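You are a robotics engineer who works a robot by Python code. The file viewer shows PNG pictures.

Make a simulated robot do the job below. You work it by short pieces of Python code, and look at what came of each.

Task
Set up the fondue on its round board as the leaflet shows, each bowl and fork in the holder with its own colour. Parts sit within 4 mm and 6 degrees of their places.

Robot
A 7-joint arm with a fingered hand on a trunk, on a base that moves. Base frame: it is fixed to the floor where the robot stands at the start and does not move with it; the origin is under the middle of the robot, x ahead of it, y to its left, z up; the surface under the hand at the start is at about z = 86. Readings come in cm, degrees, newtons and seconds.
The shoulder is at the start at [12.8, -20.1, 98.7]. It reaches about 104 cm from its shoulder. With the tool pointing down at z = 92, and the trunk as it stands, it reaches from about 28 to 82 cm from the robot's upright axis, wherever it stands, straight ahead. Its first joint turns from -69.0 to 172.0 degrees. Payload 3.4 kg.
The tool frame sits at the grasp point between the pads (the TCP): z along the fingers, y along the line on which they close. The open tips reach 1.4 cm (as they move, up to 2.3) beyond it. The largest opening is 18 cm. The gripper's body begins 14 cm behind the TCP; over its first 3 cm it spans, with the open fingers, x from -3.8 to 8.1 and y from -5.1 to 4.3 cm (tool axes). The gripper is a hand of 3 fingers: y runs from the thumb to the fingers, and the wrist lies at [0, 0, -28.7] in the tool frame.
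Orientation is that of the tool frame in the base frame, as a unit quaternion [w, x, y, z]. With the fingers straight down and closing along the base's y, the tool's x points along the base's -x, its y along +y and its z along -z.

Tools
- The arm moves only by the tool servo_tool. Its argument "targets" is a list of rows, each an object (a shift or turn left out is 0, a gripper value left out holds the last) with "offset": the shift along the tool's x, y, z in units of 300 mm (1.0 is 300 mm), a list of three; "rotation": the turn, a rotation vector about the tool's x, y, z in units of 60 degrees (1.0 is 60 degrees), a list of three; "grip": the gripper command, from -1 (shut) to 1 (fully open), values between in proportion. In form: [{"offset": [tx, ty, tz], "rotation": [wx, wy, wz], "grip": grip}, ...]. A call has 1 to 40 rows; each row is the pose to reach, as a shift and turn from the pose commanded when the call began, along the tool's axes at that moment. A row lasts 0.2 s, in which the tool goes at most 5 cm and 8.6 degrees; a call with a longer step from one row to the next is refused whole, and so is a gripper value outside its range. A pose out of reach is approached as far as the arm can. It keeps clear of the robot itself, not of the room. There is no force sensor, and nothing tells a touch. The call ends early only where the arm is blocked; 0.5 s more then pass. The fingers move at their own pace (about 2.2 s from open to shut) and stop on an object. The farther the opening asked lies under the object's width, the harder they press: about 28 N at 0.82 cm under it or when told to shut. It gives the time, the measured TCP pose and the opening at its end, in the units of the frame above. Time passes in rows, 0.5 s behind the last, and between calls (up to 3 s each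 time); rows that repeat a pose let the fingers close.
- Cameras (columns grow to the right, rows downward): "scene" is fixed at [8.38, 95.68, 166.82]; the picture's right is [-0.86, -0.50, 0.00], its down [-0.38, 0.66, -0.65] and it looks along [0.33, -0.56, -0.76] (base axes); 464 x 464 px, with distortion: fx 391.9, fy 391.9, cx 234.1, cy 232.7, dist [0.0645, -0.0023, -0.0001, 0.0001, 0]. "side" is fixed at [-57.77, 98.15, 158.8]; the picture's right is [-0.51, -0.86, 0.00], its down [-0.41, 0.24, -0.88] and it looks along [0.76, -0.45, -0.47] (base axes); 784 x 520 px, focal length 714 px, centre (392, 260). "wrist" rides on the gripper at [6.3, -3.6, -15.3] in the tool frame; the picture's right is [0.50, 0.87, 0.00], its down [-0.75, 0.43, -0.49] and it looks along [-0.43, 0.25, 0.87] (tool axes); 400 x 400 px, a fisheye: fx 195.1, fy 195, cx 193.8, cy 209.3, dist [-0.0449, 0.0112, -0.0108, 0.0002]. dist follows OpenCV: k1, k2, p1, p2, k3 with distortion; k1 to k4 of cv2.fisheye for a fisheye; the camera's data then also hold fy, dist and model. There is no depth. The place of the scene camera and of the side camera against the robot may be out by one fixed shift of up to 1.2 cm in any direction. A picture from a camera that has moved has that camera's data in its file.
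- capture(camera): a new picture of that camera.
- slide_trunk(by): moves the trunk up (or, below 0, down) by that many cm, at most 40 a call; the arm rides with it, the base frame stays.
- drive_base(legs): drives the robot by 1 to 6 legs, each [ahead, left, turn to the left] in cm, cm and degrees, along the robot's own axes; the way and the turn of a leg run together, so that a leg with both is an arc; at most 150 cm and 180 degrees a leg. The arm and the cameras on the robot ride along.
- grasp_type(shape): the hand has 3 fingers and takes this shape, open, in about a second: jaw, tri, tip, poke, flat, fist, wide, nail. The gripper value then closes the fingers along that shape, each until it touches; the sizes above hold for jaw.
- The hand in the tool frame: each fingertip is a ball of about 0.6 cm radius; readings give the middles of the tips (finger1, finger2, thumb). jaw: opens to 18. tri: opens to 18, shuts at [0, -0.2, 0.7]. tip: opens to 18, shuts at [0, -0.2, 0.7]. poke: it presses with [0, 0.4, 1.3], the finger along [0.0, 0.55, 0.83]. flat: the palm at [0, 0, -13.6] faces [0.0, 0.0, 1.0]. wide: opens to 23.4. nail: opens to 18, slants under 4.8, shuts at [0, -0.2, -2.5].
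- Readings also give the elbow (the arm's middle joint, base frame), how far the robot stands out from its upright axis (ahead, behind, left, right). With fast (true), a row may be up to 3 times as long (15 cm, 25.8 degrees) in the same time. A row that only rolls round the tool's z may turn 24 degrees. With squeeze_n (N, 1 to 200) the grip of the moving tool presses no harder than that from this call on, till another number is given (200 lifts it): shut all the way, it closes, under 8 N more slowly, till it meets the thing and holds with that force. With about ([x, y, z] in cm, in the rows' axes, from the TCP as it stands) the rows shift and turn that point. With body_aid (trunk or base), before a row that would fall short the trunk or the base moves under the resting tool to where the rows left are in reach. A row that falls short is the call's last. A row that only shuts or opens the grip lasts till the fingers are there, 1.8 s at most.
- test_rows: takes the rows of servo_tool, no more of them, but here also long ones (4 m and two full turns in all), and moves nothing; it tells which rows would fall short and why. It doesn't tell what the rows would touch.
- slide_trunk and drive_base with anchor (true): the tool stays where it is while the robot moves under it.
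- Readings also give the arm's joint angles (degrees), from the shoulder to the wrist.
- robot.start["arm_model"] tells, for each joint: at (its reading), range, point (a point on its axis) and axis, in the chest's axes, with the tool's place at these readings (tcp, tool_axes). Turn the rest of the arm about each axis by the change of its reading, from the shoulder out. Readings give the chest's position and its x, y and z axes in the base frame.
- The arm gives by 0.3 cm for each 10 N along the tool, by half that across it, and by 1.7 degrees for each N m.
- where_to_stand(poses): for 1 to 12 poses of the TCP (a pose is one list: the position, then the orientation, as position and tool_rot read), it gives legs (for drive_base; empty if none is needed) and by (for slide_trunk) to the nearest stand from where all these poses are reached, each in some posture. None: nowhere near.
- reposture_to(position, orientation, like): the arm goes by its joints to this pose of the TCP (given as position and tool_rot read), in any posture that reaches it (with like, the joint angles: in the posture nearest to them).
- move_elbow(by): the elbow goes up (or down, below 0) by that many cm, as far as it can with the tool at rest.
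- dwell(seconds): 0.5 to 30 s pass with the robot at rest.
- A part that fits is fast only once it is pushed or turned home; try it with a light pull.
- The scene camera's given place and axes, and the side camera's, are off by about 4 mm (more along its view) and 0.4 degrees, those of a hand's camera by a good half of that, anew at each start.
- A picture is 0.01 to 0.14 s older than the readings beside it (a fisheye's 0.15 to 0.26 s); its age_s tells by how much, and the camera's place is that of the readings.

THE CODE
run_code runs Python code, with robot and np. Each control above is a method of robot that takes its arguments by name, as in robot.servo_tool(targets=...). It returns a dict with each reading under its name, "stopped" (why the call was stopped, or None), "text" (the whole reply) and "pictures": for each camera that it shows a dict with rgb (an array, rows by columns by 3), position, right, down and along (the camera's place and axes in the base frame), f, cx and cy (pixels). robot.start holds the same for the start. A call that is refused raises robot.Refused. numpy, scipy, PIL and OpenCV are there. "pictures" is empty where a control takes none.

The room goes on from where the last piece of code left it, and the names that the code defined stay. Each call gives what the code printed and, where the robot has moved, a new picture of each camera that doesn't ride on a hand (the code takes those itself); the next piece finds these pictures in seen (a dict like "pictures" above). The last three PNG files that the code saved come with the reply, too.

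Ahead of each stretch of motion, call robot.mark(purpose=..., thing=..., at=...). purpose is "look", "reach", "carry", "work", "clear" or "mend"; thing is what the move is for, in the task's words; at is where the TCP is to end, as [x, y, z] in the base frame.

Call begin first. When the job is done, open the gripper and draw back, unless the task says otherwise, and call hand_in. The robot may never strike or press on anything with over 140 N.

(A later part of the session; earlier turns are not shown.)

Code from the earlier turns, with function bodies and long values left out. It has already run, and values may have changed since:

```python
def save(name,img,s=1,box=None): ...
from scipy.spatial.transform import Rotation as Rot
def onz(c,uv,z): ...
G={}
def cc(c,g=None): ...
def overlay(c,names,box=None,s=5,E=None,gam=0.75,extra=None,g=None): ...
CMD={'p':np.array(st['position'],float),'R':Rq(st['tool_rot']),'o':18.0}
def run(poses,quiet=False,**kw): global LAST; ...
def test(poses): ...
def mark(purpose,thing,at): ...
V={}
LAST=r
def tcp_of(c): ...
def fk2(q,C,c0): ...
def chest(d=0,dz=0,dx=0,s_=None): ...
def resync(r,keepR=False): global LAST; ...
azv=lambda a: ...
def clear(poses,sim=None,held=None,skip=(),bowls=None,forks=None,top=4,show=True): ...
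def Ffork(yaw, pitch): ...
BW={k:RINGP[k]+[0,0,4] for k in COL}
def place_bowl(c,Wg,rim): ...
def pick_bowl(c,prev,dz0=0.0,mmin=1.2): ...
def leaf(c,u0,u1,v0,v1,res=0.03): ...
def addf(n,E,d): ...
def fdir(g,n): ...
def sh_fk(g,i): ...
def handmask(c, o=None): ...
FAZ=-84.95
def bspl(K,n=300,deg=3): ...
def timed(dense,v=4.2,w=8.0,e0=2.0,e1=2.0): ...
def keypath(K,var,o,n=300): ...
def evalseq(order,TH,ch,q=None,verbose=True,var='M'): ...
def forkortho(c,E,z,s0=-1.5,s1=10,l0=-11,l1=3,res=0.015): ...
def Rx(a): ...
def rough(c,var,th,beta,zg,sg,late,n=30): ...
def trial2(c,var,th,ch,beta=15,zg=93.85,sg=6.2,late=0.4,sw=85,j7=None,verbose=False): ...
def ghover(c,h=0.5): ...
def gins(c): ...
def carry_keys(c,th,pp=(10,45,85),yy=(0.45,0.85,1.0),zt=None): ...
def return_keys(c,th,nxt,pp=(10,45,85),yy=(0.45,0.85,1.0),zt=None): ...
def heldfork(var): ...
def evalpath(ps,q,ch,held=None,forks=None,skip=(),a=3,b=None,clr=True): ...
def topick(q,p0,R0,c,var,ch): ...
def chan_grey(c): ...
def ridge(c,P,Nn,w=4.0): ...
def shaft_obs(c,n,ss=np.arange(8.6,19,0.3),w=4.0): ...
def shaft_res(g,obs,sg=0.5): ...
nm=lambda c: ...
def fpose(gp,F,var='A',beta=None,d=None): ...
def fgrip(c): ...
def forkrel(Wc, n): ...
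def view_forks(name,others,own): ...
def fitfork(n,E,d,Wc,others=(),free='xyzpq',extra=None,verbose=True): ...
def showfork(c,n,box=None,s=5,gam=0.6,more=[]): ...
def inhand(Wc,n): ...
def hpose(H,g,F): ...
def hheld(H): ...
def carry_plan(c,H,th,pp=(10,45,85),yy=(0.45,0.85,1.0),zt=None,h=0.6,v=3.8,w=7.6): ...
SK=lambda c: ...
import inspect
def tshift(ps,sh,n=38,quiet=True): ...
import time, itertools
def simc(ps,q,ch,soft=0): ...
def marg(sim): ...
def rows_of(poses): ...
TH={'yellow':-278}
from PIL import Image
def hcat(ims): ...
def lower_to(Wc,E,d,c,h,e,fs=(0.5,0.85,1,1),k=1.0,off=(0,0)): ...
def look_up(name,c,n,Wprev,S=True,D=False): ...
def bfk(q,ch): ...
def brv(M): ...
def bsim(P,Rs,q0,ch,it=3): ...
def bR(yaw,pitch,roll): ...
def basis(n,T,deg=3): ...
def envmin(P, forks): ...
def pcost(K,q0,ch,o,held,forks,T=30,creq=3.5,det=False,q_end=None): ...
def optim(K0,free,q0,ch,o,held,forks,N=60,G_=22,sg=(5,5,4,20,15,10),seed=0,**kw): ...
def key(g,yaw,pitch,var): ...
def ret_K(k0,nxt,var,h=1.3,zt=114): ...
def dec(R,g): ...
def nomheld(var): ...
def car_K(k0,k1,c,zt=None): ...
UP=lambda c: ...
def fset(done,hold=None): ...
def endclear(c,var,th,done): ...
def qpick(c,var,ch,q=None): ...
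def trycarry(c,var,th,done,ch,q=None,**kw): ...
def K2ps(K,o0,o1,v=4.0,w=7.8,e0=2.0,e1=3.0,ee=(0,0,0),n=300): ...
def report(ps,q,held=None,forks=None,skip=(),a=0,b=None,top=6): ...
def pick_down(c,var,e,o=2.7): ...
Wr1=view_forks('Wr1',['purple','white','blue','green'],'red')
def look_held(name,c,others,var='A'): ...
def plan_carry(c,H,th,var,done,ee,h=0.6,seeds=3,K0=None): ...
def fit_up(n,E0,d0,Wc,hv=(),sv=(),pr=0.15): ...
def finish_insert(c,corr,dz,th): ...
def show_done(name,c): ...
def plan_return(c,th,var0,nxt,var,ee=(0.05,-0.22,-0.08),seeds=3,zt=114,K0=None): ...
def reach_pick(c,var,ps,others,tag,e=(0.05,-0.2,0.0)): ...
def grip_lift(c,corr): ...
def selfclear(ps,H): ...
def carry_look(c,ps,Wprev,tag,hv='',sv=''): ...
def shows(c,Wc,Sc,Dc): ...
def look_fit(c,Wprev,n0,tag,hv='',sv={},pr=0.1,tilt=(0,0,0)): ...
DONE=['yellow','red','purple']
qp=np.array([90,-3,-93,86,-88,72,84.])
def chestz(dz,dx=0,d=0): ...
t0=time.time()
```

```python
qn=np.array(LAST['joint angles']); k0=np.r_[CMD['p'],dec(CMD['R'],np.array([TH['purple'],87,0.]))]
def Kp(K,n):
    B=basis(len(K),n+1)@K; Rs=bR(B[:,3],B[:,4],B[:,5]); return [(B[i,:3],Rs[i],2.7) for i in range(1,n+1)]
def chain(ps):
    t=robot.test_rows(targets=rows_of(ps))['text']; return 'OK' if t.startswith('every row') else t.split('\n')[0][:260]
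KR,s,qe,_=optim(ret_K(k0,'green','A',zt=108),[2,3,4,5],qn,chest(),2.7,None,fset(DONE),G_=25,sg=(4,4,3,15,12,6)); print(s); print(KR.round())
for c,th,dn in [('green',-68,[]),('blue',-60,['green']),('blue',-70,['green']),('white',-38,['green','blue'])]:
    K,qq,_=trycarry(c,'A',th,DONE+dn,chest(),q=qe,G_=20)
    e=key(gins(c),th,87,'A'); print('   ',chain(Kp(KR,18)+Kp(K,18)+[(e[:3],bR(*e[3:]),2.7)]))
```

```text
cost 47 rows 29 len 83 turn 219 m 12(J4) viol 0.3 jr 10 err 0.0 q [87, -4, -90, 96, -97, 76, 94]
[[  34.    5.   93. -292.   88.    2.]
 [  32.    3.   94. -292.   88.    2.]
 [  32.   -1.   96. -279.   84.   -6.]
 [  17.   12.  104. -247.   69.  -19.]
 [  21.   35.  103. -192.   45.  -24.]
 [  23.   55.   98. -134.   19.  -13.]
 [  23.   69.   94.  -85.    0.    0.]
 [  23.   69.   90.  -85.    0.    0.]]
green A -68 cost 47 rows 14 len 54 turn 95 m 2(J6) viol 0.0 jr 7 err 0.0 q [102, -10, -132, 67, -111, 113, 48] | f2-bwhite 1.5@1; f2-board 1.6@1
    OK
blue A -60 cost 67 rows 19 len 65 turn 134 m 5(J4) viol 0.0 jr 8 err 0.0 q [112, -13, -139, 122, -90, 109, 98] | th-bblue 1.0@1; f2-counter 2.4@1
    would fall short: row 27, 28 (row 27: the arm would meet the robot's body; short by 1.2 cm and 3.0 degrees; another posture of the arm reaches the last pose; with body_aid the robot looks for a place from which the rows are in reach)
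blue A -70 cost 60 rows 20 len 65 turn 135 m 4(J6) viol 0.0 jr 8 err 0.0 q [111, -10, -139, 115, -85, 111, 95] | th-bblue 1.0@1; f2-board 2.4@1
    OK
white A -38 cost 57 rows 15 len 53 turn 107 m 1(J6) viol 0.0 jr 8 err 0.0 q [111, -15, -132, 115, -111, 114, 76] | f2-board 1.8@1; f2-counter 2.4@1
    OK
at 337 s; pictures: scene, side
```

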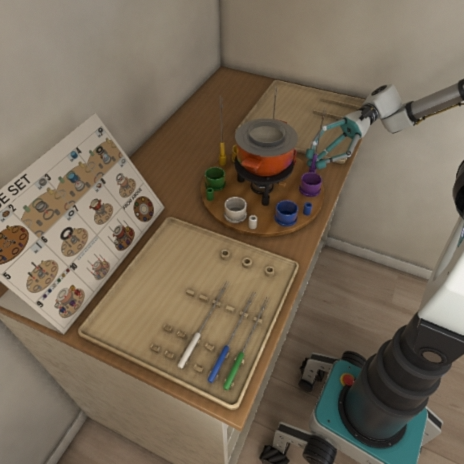

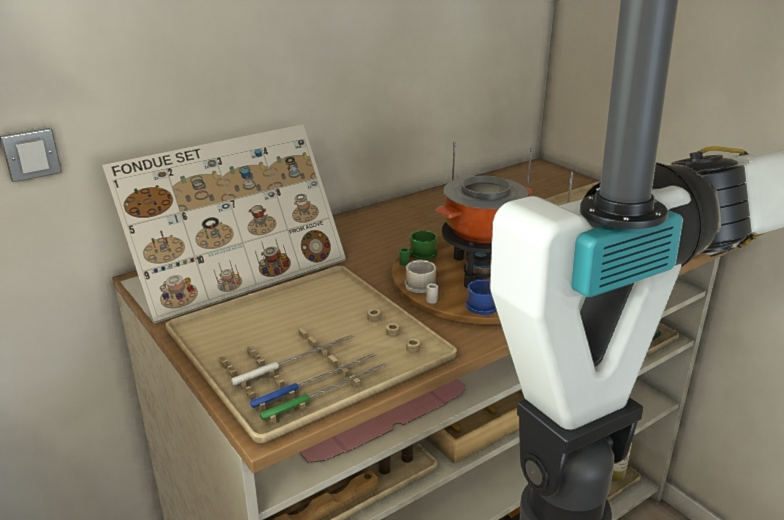

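```python
src=inspect.getsource(pcost).replace("M[...,3]-=16;","M[...,3]=np.minimum(Q[...,3]-18,144-Q[...,3]);"); exec(src)
for d,dx in [(5,-10),(5,-14)]:
    ch=chest(d,0,dx); sh=ch[1]-chest()[1]; print('shift',sh.round(1))
    kb=k0+np.r_[-azv(TH['purple'])*5+[0,0,1.8],0,0,0]; qb=simc([(kb[:3],bR(*kb[3:]),0)],qn,chest())[-1][0]; kc=kb+np.r_[sh,0,0,0]
    K=ret_K(kc,'green','A',zt=106); K=np.delete(K,1,0)
    KR,s,qe,_=optim(K,[1,2,3,4],qb,ch,2.7,None,fset(DONE),G_=25,sg=(4,4,3,15,12,6)); print(s); print(KR.round())
    S_=lambda ps:[(p-sh,R,o) for p,R,o in ps]
    for c,th,dn in [('green',-68,[]),('blue',-60,['green']),('blue',-72,['green']),('white',-35,['green','blue'])]:
        K,qq,_=trycarry(c,'A',th,DONE+dn,ch,q=qe,G_=18)
        e=key(gins(c),th,87,'A'); print('   ',chain([(kb[:3],bR(*kb[3:]),2.7)]+S_(Kp(KR,18)+Kp(K,18)+[(e[:3],bR(*e[3:]),2.7)])))
```

```text
shift [-10.5   5.    0. ]
cost 39 rows 28 len 67 turn 220 m 17(J6) viol 0.0 jr 9 err 0.0 q [86, 6, -88, 89, -93, 77, 77]
[[  21.    6.   95. -292.   88.    2.]
 [  20.   11.   97. -262.   71.  -19.]
 [  20.   23.   99. -227.   45.  -24.]
 [  20.   41.   98. -172.   25.  -18.]
 [  23.   59.   97. -125.   12.   -6.]
 [  23.   69.   94.  -85.    0.    0.]
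 [  23.   69.   90.  -85.    0.    0.]]
green A -68 cost 21 rows 14 len 54 turn 94 m 11(J6) viol 0.0 jr 7 err 0.0 q [97, -8, -131, 47, -122, 104, 32] | f2-bwhite 1.5@1; f2-board 1.6@1
    OK
blue A -60 cost 64 rows 19 len 57 turn 130 m 1(J6) viol 0.0 jr 8 err 0.0 q [111, 5, -139, 116, -109, 114, 78] | th-bblue 1.0@1; f2-counter 2.4@1
    OK
blue A -72 cost 70 rows 20 len 60 turn 137 m 1(J6) viol 0.0 jr 9 err 0.0 q [110, 4, -138, 105, -101, 114, 76] | th-bblue 1.0@1; f2-board 2.4@1
    OK
white A -35 cost 26 rows 15 len 42 turn 104 m 8(J6) viol 0.0 jr 9 err 0.0 q [112, 0, -135, 113, -129, 107, 61] | f2-board 1.8@1; f2-counter 2.4@1
    OK
shift [-14.5   5.    0. ]
cost 39 rows 28 len 67 turn 220 m 14(J6) viol 0.0 jr 10 err 0.0 q [86, 5, -88, 82, -92, 77, 71]
[[  17.    6.   95. -292.   88.    2.]
 [  17.   12.   98. -262.   71.  -17.]
 [  18.   24.  100. -224.   47.  -21.]
 [  19.   42.   99. -172.   28.  -19.]
 [  21.   59.   96. -123.   13.   -5.]
 [  23.   69.   94.  -85.    0.    0.]
 [  23.   69.   90.  -85.    0.    0.]]
green A -68 cost 20 rows 13 len 53 turn 95 m 11(J2) viol 0.0 jr 9 err 0.0 q [92, -12, -129, 32, -127, 99, 23] | f2-bwhite 1.5@1; f2-board 1.6@1
    OK
blue A -60 cost 59 rows 19 len 54 turn 131 m 1(J6) viol 0.0 jr 9 err 0.0 q [110, 8, -137, 111, -114, 114, 70] | th-bblue 1.0@1; f2-counter 2.4@1
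    OK
blue A -72 cost 67 rows 22 len 55 turn 151 m 0(J6) viol 0.0 jr 8 err 0.0 q [109, 6, -137, 99, -106, 115, 69] | th-bblue 1.0@1; f2-board 2.4@1
    OK
white A -35 cost 20 rows 14 len 42 turn 104 m 11(J6) viol 0.0 jr 10 err 0.0 q [111, 3, -134, 107, -133, 104, 55] | f2-board 1.8@1; f2-counter 2.4@1
    OK
at 337 s; pictures: scene, side
```

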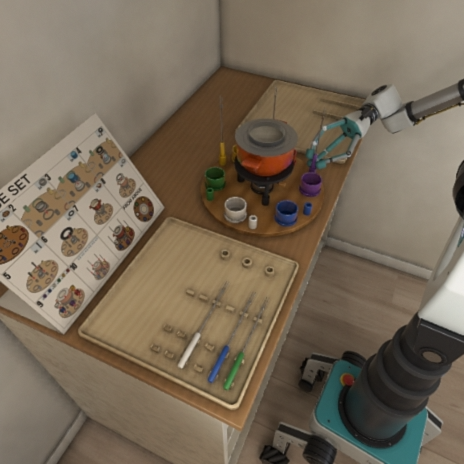

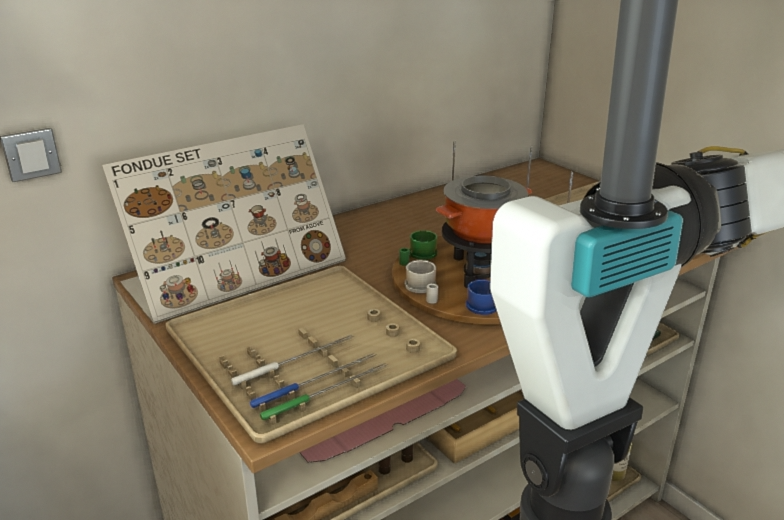

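```python
p0=CMD['p'].copy(); R_=CMD['R']; b=-azv(TH['purple'])
ps=[(p0+b*x+[0,0,z],R_,o) for x,z,o in [(0.6,0.2,2.45),(2.0,0.7,2.45),(3.8,1.4,2.7),(5.0,1.9,2.7)]]
clear(ps[1:]+[(ps[-1][0]+np.array([-10.5,5,0])*f,R_,2.7) for f in np.linspace(0,1,8)],bowls=BW,forks=fset(DONE),top=6)
clear([(ps[-1][0]+np.array([-10.5,5,0])*f,R_,2.7) for f in np.linspace(0,1,8)],bowls=BW,forks=fset(DONE),top=6)
mark('clear','purple fork',ps[-1][0]); r=run(ps)
mark('reach','green fork',fpose(fgrip('green'),Ffork(FAZ,0),'A')[0])
r=robot.drive_base(legs=[[-10.5,5,0]]); print(r['text']); resync(r)
```

```text
clear: f1-fpurple 0.8@0; th-fpurple 1.0@0; f2-hpurple 1.3@0; f2-fpurple 1.4@0; th-hpurple 2.5@0; f2-board 3.3@0
   clear: f1-fpurple 3.0@1; th-fpurple 3.8@0; f2-fpurple 4.0@1; f2-hpurple 4.1@1; f2-counter 4.5@0; th-hpurple 5.0@0
t 338.0 stop None pos [31.56, 0.85, 94.75] err [-0.1   0.02 -0.14] rot err [-0.07 -0.17  0.1 ] open 2.51
   q [70.3, 99.6, -108.9, 91.8, -2.5, 69.7, 143.4] elbow [-9.42, -16.21, 122.46] chest [-7.07, 41.63, 121.89] tips [[1.72, 0.97, 0.7], [-1.72, 1.01, 0.72], [0.02, -1.92, 0.74]]
time_s: 339.8
position: [21.3, 6.2, 94.92]
tool_rot: [-0.343, 0.673, 0.44, 0.485]
opening: 2.52
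shape: jaw
fingertips: [[1.72, 0.97, 0.7], [-1.72, 1.01, 0.72], [0.02, -1.92, 0.74]]
joint angles: [70.3, 99.6, -108.8, 91.8, -2.5, 69.7, 143.4]
elbow: [-19.57, -10.54, 122.09]
trunk travel left (down, up): [-32.5, 21.7]
robot x, y, heading: [-18.99, 47.68, -0.3]
stands out: [43.6, 29.1, 25.7, 72.3]
chest position: [-17.5, 46.97, 121.93]
chest axes: [[0.9986, -0.0018, -0.0534], [0.0021, 1.0, 0.0068], [0.0534, -0.0069, 0.9985]]
at 340 s; pictures: scene, side
```

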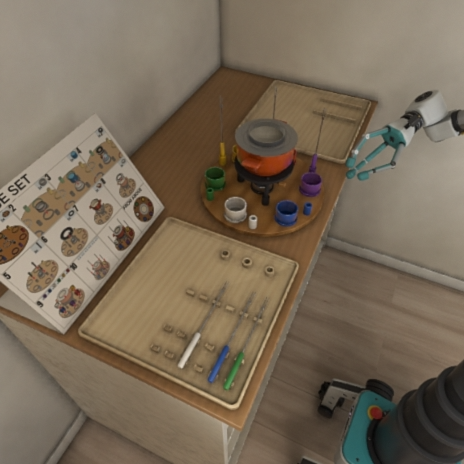

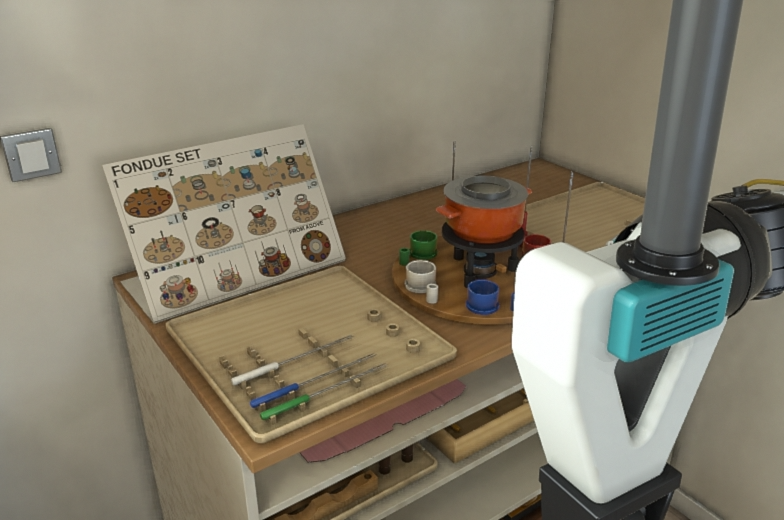

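```python
qn=np.array(LAST['joint angles']); kc=np.r_[CMD['p'],dec(CMD['R'],np.array([TH['purple'],87,0.]))]; best=None
for seed in range(3):
    K=np.delete(ret_K(kc,'green','A',zt=103),1,0); K[1:5,0]=[21,21,21,23]
    K,s,qe,cst=optim(K,[1,2,3,4],qn,chest(),2.7,None,fset(DONE),G_=30,sg=(3,4,3,15,12,6),seed=seed,creq=4.5); print(s)
    if best is None or cst<best[0]: best=(cst,K)
K=best[1]; print(K.round()); ps=K2ps(K,2.7,2.7,ee=(0,0,-0.1),e0=2.0,e1=4.0); ps=ps+[ps[-1]]
report(ps,qn,forks=fset(DONE),a=0,b=-5); assert test(ps)
run(ps)
Wg0=view_forks('Wg0',['white','blue'],'green'); print(tcp_of(Wg0)[0].round(2),CMD['p'].round(2)); forkrel(Wg0,'Fgreen')
save('/tmp/a.png',hcat([overlay(Wg0,[f'fk_F{k}:h' for k in ['white','blue','green']],box=[90,90,300,300],s=5,gam=0.7)]))
```

```text
cost 39 rows 28 len 68 turn 218 m 15(J6) viol 0.0 jr 10 err 0.0 q [85, 6, -87, 89, -94, 77, 77]
cost 40 rows 28 len 67 turn 219 m 12(J6) viol 0.0 jr 10 err 0.0 q [85, 6, -86, 89, -95, 78, 77]
cost 39 rows 28 len 68 turn 218 m 16(J6) viol 0.0 jr 11 err 0.0 q [85, 6, -87, 89, -95, 78, 77]
[[  21.    6.   95. -292.   88.    2.]
 [  20.   13.  100. -262.   70.  -20.]
 [  20.   25.  102. -230.   48.  -31.]
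 [  20.   41.  100. -180.   26.  -29.]
 [  22.   58.   97. -128.   11.  -12.]
 [  23.   69.   94.  -85.    0.    0.]
 [  23.   69.   90.  -85.    0.    0.]]
rows 33 margin 15 J6 step 8.0 q [ 86.   6. -88.  89. -94.  77.  77.]
   clear: hous-fpurple 4.6@11; palm-fpurple 5.1@9; f2-counter 5.1@0; th-fgreen 5.4@27; f1-fgreen 5.5@27; th-fblue 5.8@27
t 347.1 stop None pos [23.39, 68.88, 89.84] err [ 0.28 -0.09 -0.24] rot err [-0.28 -0.08 -0.16] open 2.52
   q [86.8, 6.8, -88.5, 90.3, -93.5, 76.5, 78.1] elbow [22.66, 26.25, 117.28] chest [-17.26, 47.5, 121.63] tips [[1.72, 0.97, 0.7], [-1.72, 1.01, 0.72], [0.02, -1.92, 0.74]]
Wg0t0 0.03±0.03; Wg0t1 -0.06±0.04; Wg0t2 0.01±0.02; Wg0r0 -0.05±0.09; Wg0r1 -0.16±0.07; Wg0r2 0.10±0.07
med px [0.65]
[23.35 68.71 89.88] [23.11 68.97 90.08]
  s 4.19 lateral(right of fork) 0.24 deep -1.20 beta 14.5 yaw 0.0
at 347 s; pictures: scene, side, a.png
```

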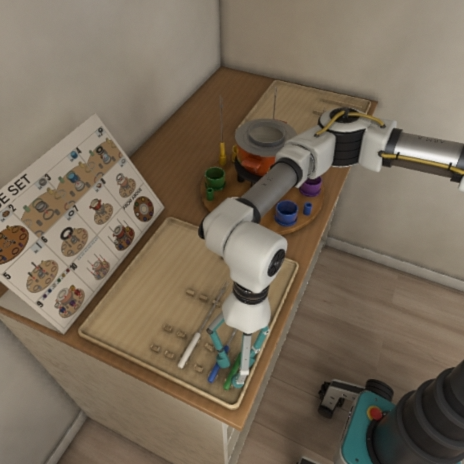

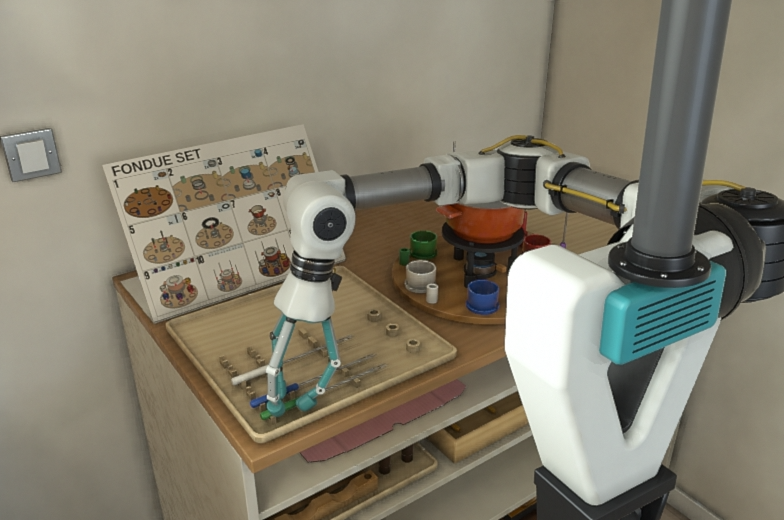

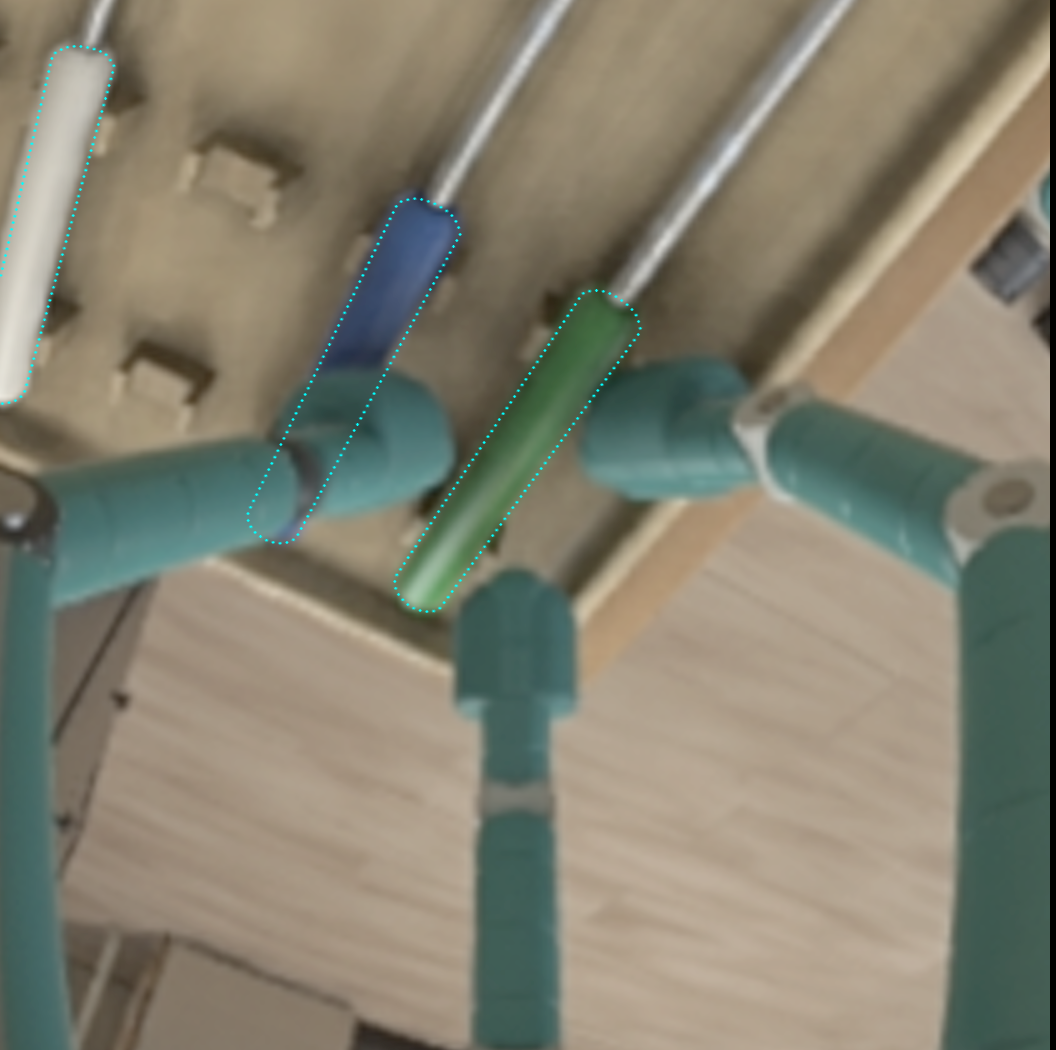

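```python
gx=fgrip('green'); nrm=np.cross([0,0,-1.],fdir(G,'Fgreen'))
for uv in [(90+1000/5,90+110/5),(90+850/5,90+285/5),(90+625/5,90+565/5)]:
    for z in (86.8,87.3):
        X=onz(cc(Wg0),uv,z); print(uv,z,np.round(X,2),'lateral',np.round((np.array(X)-gx)@nrm,2))
for uv in [(90+900/5,90+695/5),(90+800/5,90+790/5)]:
    for z in (86.8,87.3):
        X=onz(cc(Wr1),uv,z); print(uv,z,np.round(X,2),'lateral',np.round((np.array(X)-gx)@nrm,2))
```

```text
(290.0, 112.0) 86.8 [[20.89 58.35 86.8 ]] lateral [3.58]
(290.0, 112.0) 87.3 [[21.1  58.38 87.3 ]] lateral [3.37]
(260.0, 147.0) 86.8 [[20.59 62.69 86.8 ]] lateral [3.51]
(260.0, 147.0) 87.3 [[20.81 62.58 87.3 ]] lateral [3.3]
(215.0, 203.0) 86.8 [[19.69 70.49 86.8 ]] lateral [3.73]
(215.0, 203.0) 87.3 [[19.93 70.14 87.3 ]] lateral [3.52]
(270.0, 229.0) 86.8 [[19.42 69.62 86.8 ]] lateral [4.07]
(270.0, 229.0) 87.3 [[19.91 69.3  87.3 ]] lateral [3.61]
(250.0, 248.0) 86.8 [[18.58 73.68 86.8 ]] lateral [4.56]
(250.0, 248.0) 87.3 [[19.1  73.23 87.3 ]] lateral [4.08]
at 347 s; pictures: none, as the robot has not moved
```

```python
run(pick_down('green','A',(0.22,-0.18,-0.1)))
Wg1=view_forks('Wg1',['white','blue'],'green'); print(tcp_of(Wg1)[0].round(2),CMD['p'].round(2)); forkrel(Wg1,'Fgreen')
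save('/tmp/a.png',hcat([overlay(Wg1,[f'fk_F{k}:h' for k in ['white','blue','green']],box=[90,90,300,300],s=5,gam=0.7)]))
```

```text
t 348.1 stop None pos [23.11, 68.95, 88.56] err [ 0.22 -0.2  -0.22] rot err [-0.28 -0.08 -0.16] open 2.52
   q [85.7, 6.5, -89.3, 90.1, -94.6, 75.5, 78.3] elbow [22.76, 26.8, 116.76] chest [-17.26, 47.51, 121.63] tips [[1.72, 0.97, 0.7], [-1.72, 1.01, 0.72], [0.02, -1.92, 0.74]]
Wg1t0 0.02±0.02; Wg1t1 -0.02±0.04; Wg1t2 0.07±0.02; Wg1r0 -0.03±0.09; Wg1r1 -0.16±0.07; Wg1r2 0.10±0.07
med px [0.77]
[23.08 68.92 88.61] [22.89 69.15 88.78]
  s 3.96 lateral(right of fork) 0.49 deep 0.07 beta 14.7 yaw 0.1
at 348 s; pictures: scene, side, a.png
```

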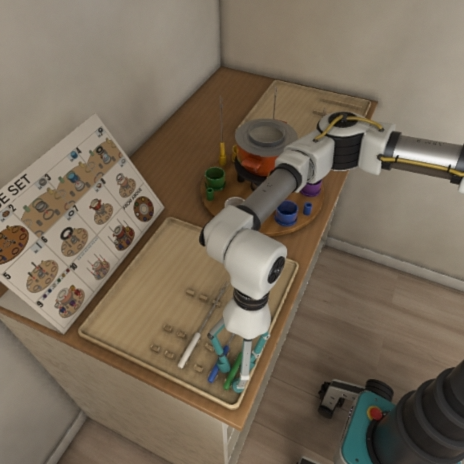

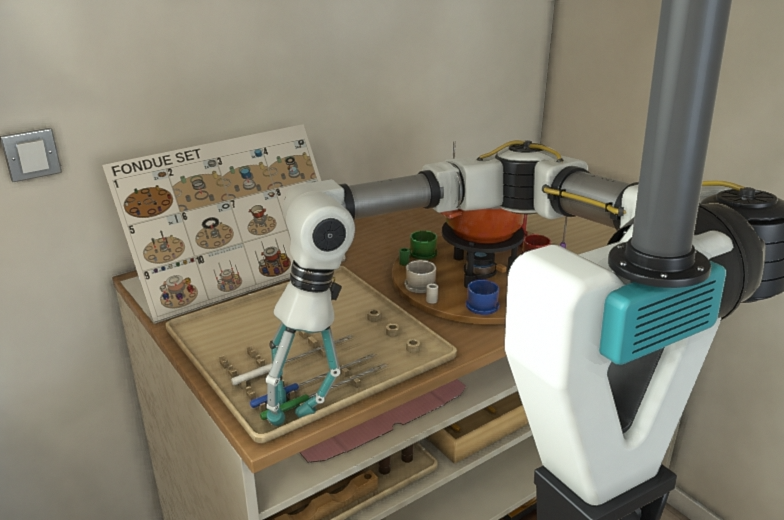

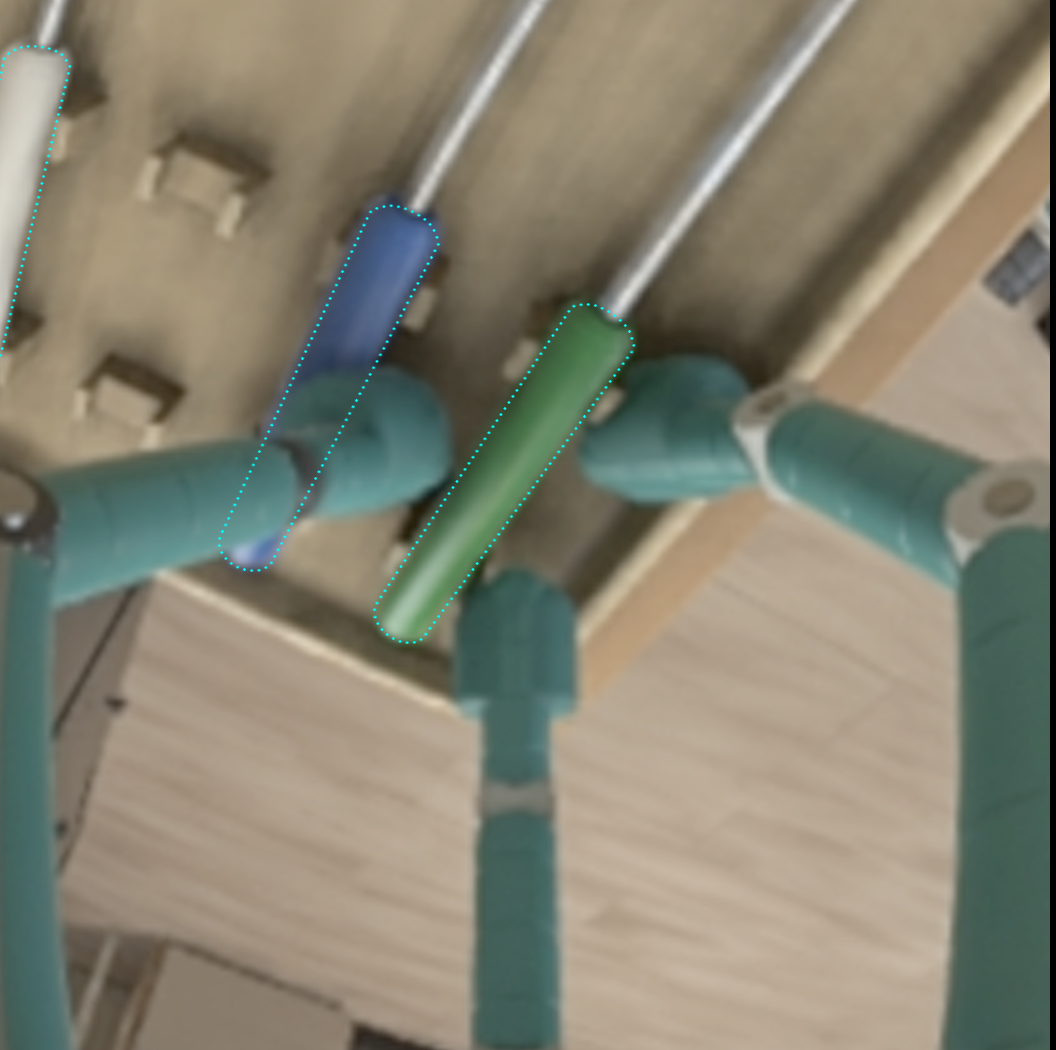

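```python
r=grip_lift('green',(0.04,0,0.06))
Wg3=look_held('Wg3','green',['white','blue'])
save('/tmp/b.png',hcat([showfork(Wg3,'Hgreen',box=[130,30,350,250],s=4),showfork(V['SWg3'],'Hgreen',s=7),showfork(V['DWg3'],'Hgreen',s=5)]))
H=inhand(Wg3,'Hgreen'); TH['green']=-70
Kc,ps=plan_carry('green',H,TH['green'],'A',DONE,(0.1,-0.1,0.0),h=0.7); selfclear(ps,H)
p,R=hpose(H,gins('green'),Ffork(TH['green'],90)); clear([(p,R,1.24),(p+[0,0,0.2],R,2.45)],bowls=BW,forks=fset(DONE,'green'),top=5)
```

```text
t 349.5 stop None pos [23.21, 69.0, 88.58] err [ 0.28 -0.15 -0.26] rot err [-0.28 -0.06 -0.32] open 1.68
   q [85.7, 6.6, -89.3, 90.0, -94.6, 75.5, 78.1] elbow [22.78, 26.2, 116.66] chest [-17.26, 47.51, 121.63] tips [[0.78, 0.56, 0.46], [-0.84, 0.57, 0.53], [0.08, -1.42, 0.64]]
t 350.7 stop None pos [23.15, 69.0, 90.56] err [ 0.22 -0.15 -0.28] rot err [-0.28 -0.06 -0.32] open 1.61
   q [87.2, 6.6, -88.1, 90.6, -93.2, 76.9, 78.5] elbow [22.72, 26.16, 117.75] chest [-17.26, 47.51, 121.63] tips [[0.75, 0.56, 0.64], [-0.99, 0.49, 0.66], [0.08, -1.42, 0.64]]
Wg3t0 0.05±0.03; Wg3t1 -0.02±0.04; Wg3t2 -0.29±0.03; Wg3r0 -0.03±0.09; Wg3r1 -0.19±0.08; Wg3r2 0.08±0.08
med px [0.65]
Hgreenx 23.34±0.02; Hgreeny 72.98±0.04; Hgreenz 89.58±0.04; Hgreenp 0.29±0.01; Hgreenq 0.62±0.03
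med px [0.4, 0.34, 0.33]
[23.34 72.98 89.58] [ 0.058 -0.996  0.062] lying [23.21 73.09 87.96] [ 0.087 -0.996  0.   ]
  s 3.87 lateral(right of fork) 0.43 deep 0.29 beta 18.1 yaw 1.8
cost 21 rows 13 len 54 turn 92 m 11(J6) viol 0.0 jr 9 err 0.0 q [98, -6, -129, 48, -120, 103, 30]
cost 21 rows 13 len 54 turn 91 m 11(J6) viol 0.0 jr 8 err 0.0 q [98, -6, -129, 48, -120, 103, 30]
cost 21 rows 13 len 54 turn 92 m 11(J6) viol 0.0 jr 9 err 0.0 q [98, -6, -129, 48, -120, 103, 30]
[[ 23.  69.  91. -85.   0.   0.]
 [ 23.  69.  94. -85.   0.   0.]
 [ 30.  63.  94. -77.  18.   7.]
 [ 38.  54.  95. -70.  39.  13.]
 [ 45.  45.  96. -64.  60.  11.]
 [ 51.  36.  96. -61.  77.   6.]
 [ 54.  30.  99. -70.  87.  -2.]
 [ 54.  30.  95. -70.  87.  -2.]]
rows 19 margin 11 J6 step 6.0 q [  98.   -6. -129.   48. -120.  103.   30.]
   clear: held-fwhite 3.7@3; held-fblue 4.1@0; f2-bwhite 4.3@11; f1-fblue 4.5@0; th-fblue 4.6@0; f2-fblue 4.7@0
test True
  own body [19.5 16.  27.9]
   clear: f2-hgreen 0.1@1; th-hgreen 1.3@0; f2-bwhite 1.6@1; f2-board 2.1@1; f1-hgreen 2.3@0
at 351 s; pictures: scene, side
```

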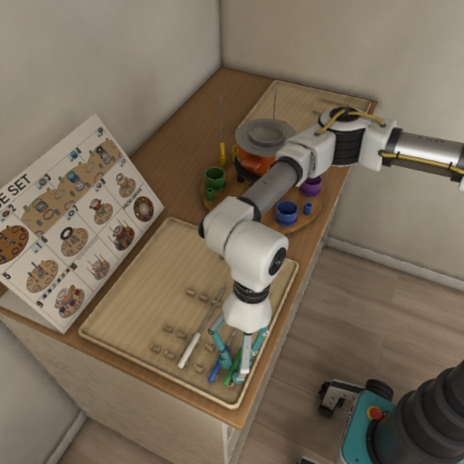

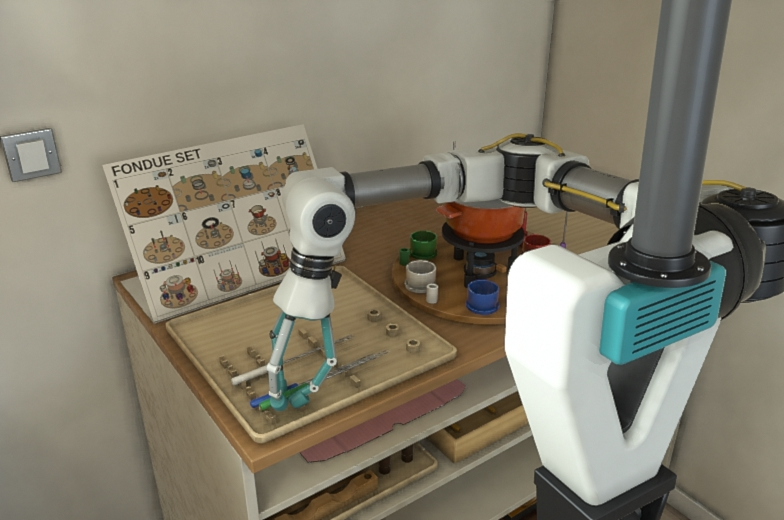

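```python
mark('carry','green fork',ps[-1][0]); run(ps)
Wg4,E,d=look_fit('green',Wg3,'Hgreen','g4',hv='',sv={'D':11},pr=0.15,tilt=-azv(TH['green'])*0.02)
Image.fromarray(Wg4['rgb']).resize((900,900),Image.LANCZOS).save('/tmp/w.png')
```

```text
t 354.6 stop None pos [53.69, 29.84, 95.34] err [ 0.01 -0.08 -0.12] rot err [-0.11 -0.19 -0.44] open 1.63
   q [98.2, -5.8, -129.1, 48.0, -120.2, 103.9, 30.3] elbow [22.65, 33.88, 122.74] chest [-17.01, 47.53, 121.57] tips [[0.75, 0.56, 0.64], [-0.99, 0.49, 0.66], [0.08, -1.42, 0.64]]
Wg4 6 rms 0.3 [0.06, -0.05, 0.18, -0.14, -0.05, -0.06] tcp [53.7  29.61 95.54] cmd [53.68 29.92 95.46]
  carry [54.25 29.35 91.44] [-0.003  0.003  1.   ]
Ugreenx 54.30±0.02; Ugreeny 29.37±0.09; Ugreenz 91.46±0.05; Ugreenp -0.03±0.02; Ugreenq -0.06±0.07
med px [0.34]
  end [54.3  29.37 91.46] dir [-0.007  0.016  1.   ] [35, 13]
  s 3.85 lateral(right of fork) 0.49 deep 0.35 beta 18.9 yaw 1.8
  end off [-0.02 -0.2   0.81] grip point off [-0.05 -0.14]
at 355 s; pictures: scene, side, a.png, b.png, w.png
```

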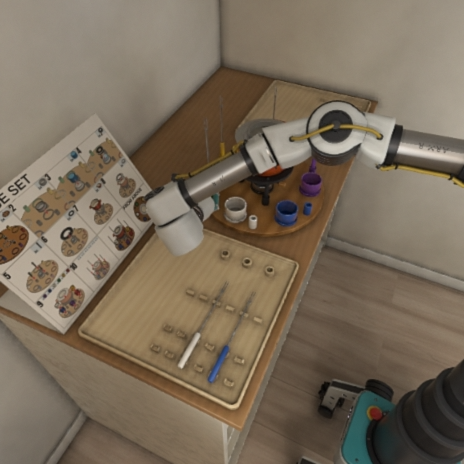

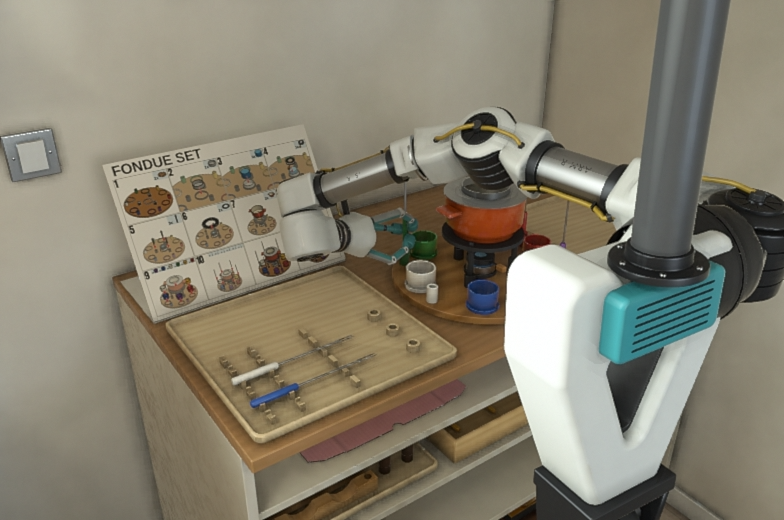

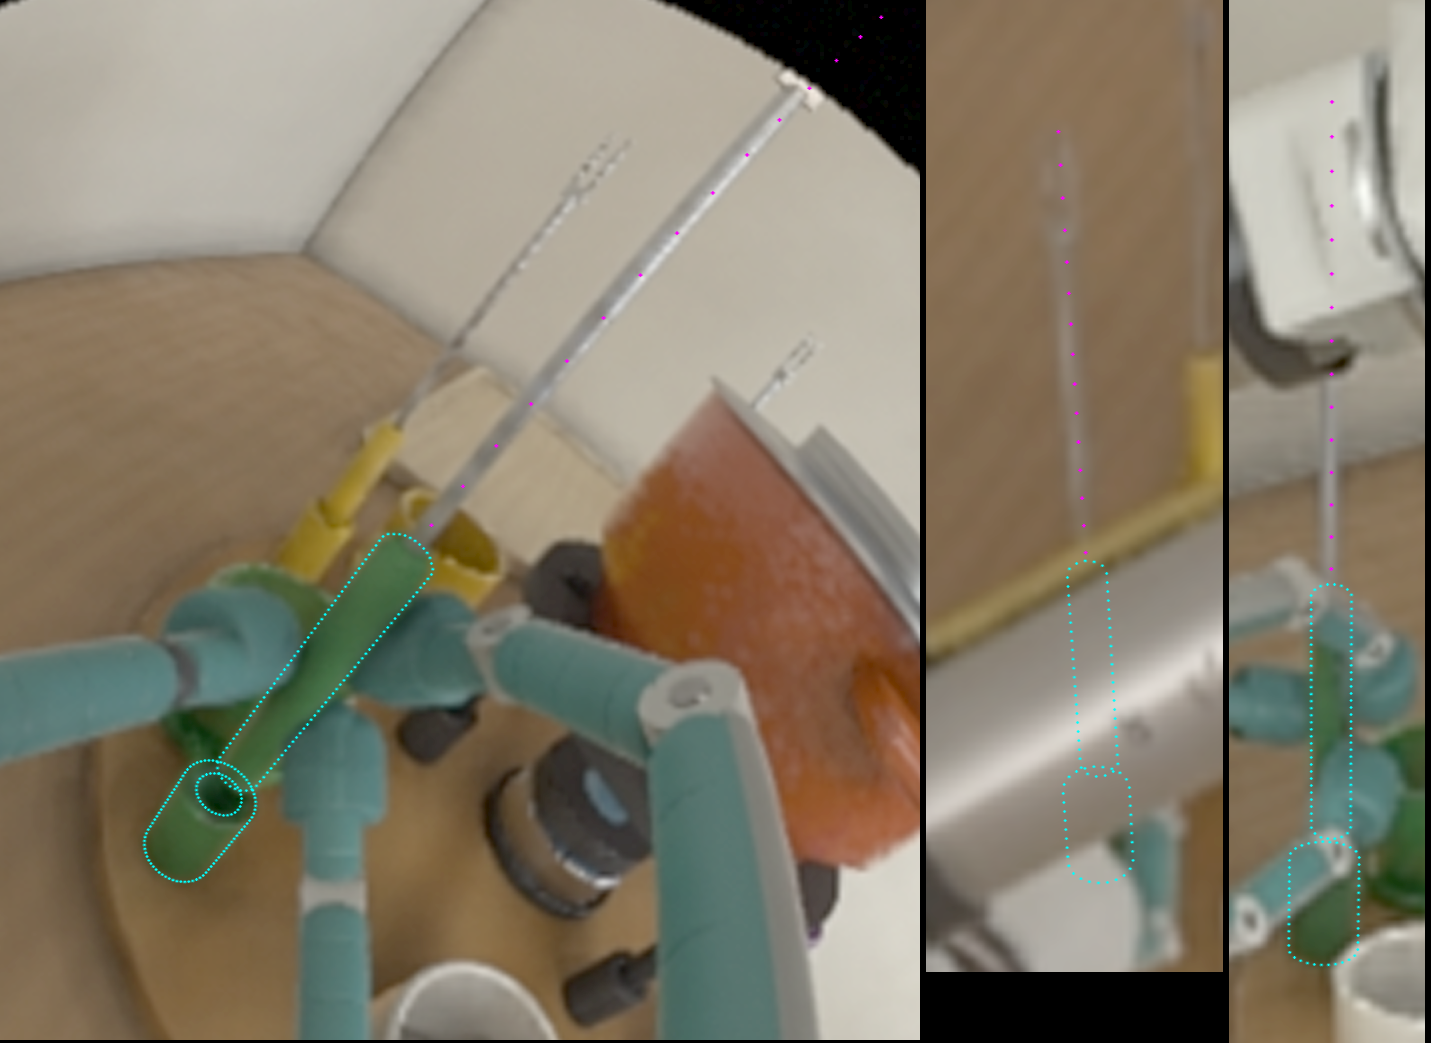

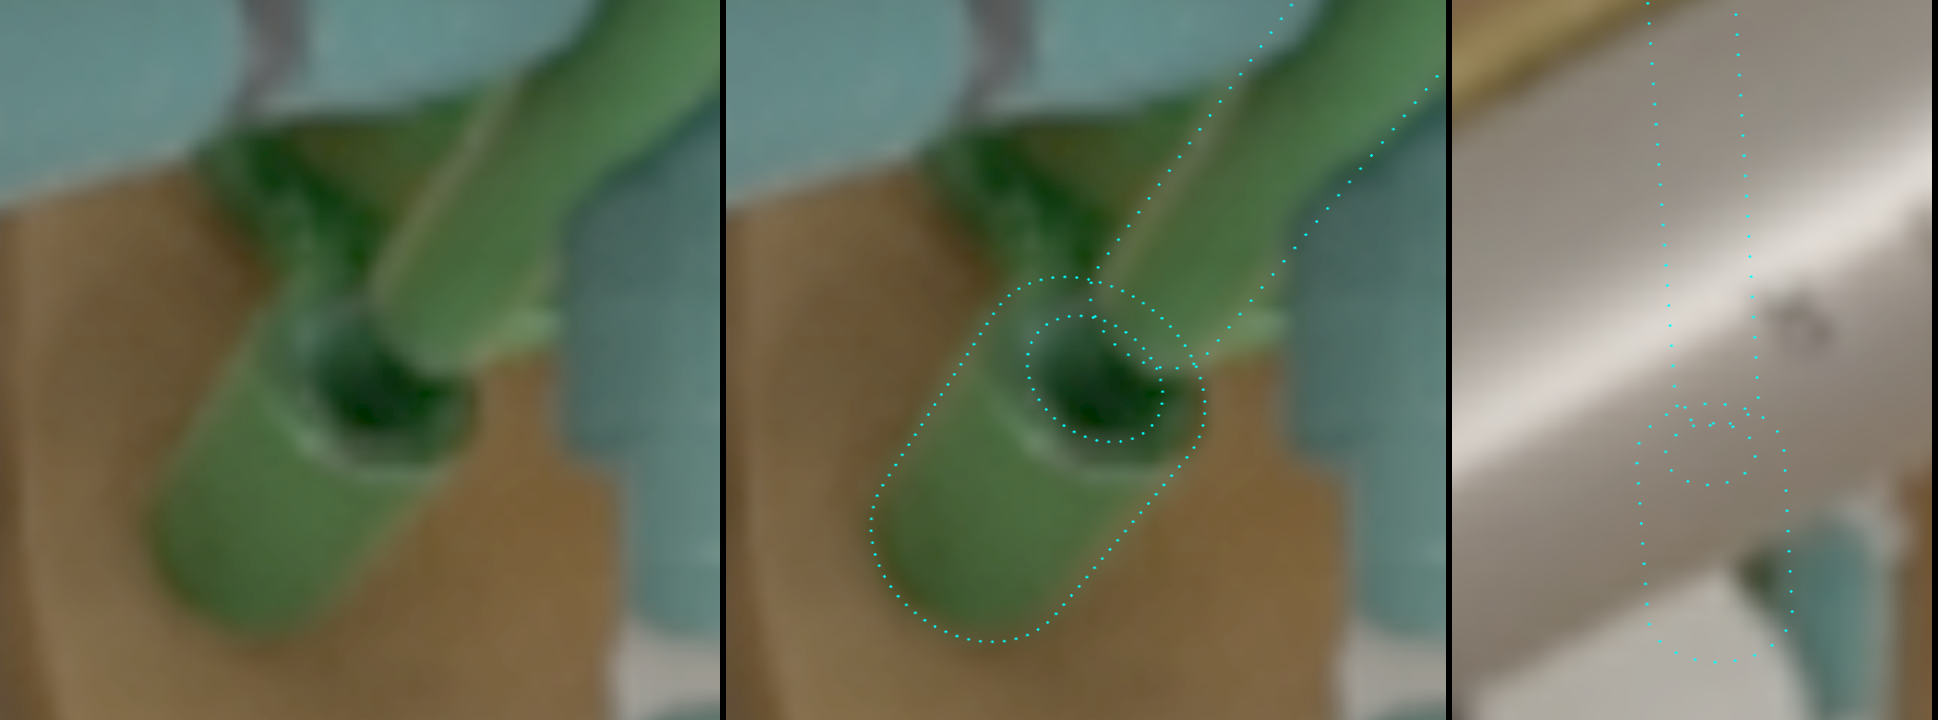

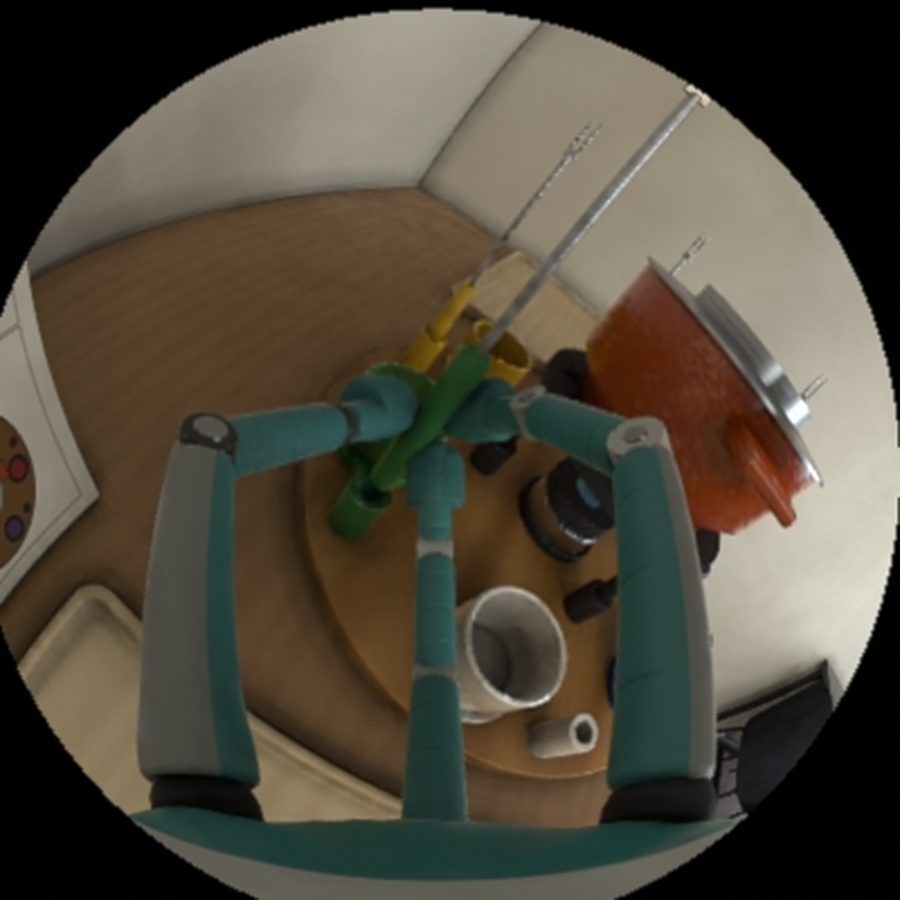

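```python
r=run(lower_to(Wg4,E,d,'green',0.18,(0.03,-0.18,-0.05),k=0.9))
Wg5,E,d=look_fit('green',Wg4,'Ugreen','g5',hv='',sv={'D':9,'S':9.5})
```

```text
move [ 0.03  0.02 -0.49]
t 355.5 stop None pos [53.93, 29.77, 94.78] err [ 0.22 -0.17 -0.19] rot err [ 0.09 -0.04 -0.26] open 1.64
   q [97.8, -5.7, -128.7, 47.3, -119.9, 103.2, 29.8] elbow [22.33, 33.84, 122.77] chest [-17.03, 47.53, 121.57] tips [[0.75, 0.56, 0.64], [-0.99, 0.49, 0.66], [0.08, -1.42, 0.64]]
Wg5 5 rms 0.38 [-0.01, -0.04, -0.07, -0.11, -0.04, -0.14] tcp [53.82 29.62 94.84] cmd [53.71 29.94 94.97]
  carry [54.41 29.44 90.75] [-0.001  0.001  1.   ]
Ugreenx 54.40±0.02; Ugreeny 29.39±0.08; Ugreenz 90.75±0.05; Ugreenp 0.00±0.02; Ugreenq 0.10±0.06
med px [0.62]
  end [54.4  29.39 90.75] dir [-0.001  0.01   1.   ] [35, 13, 31]
  s 3.84 lateral(right of fork) 0.47 deep 0.33 beta 19.4 yaw 1.6
  end off [ 0.07 -0.19  0.1 ] grip point off [ 0.07 -0.15]
at 356 s; pictures: scene, side, a.png, b.png
```

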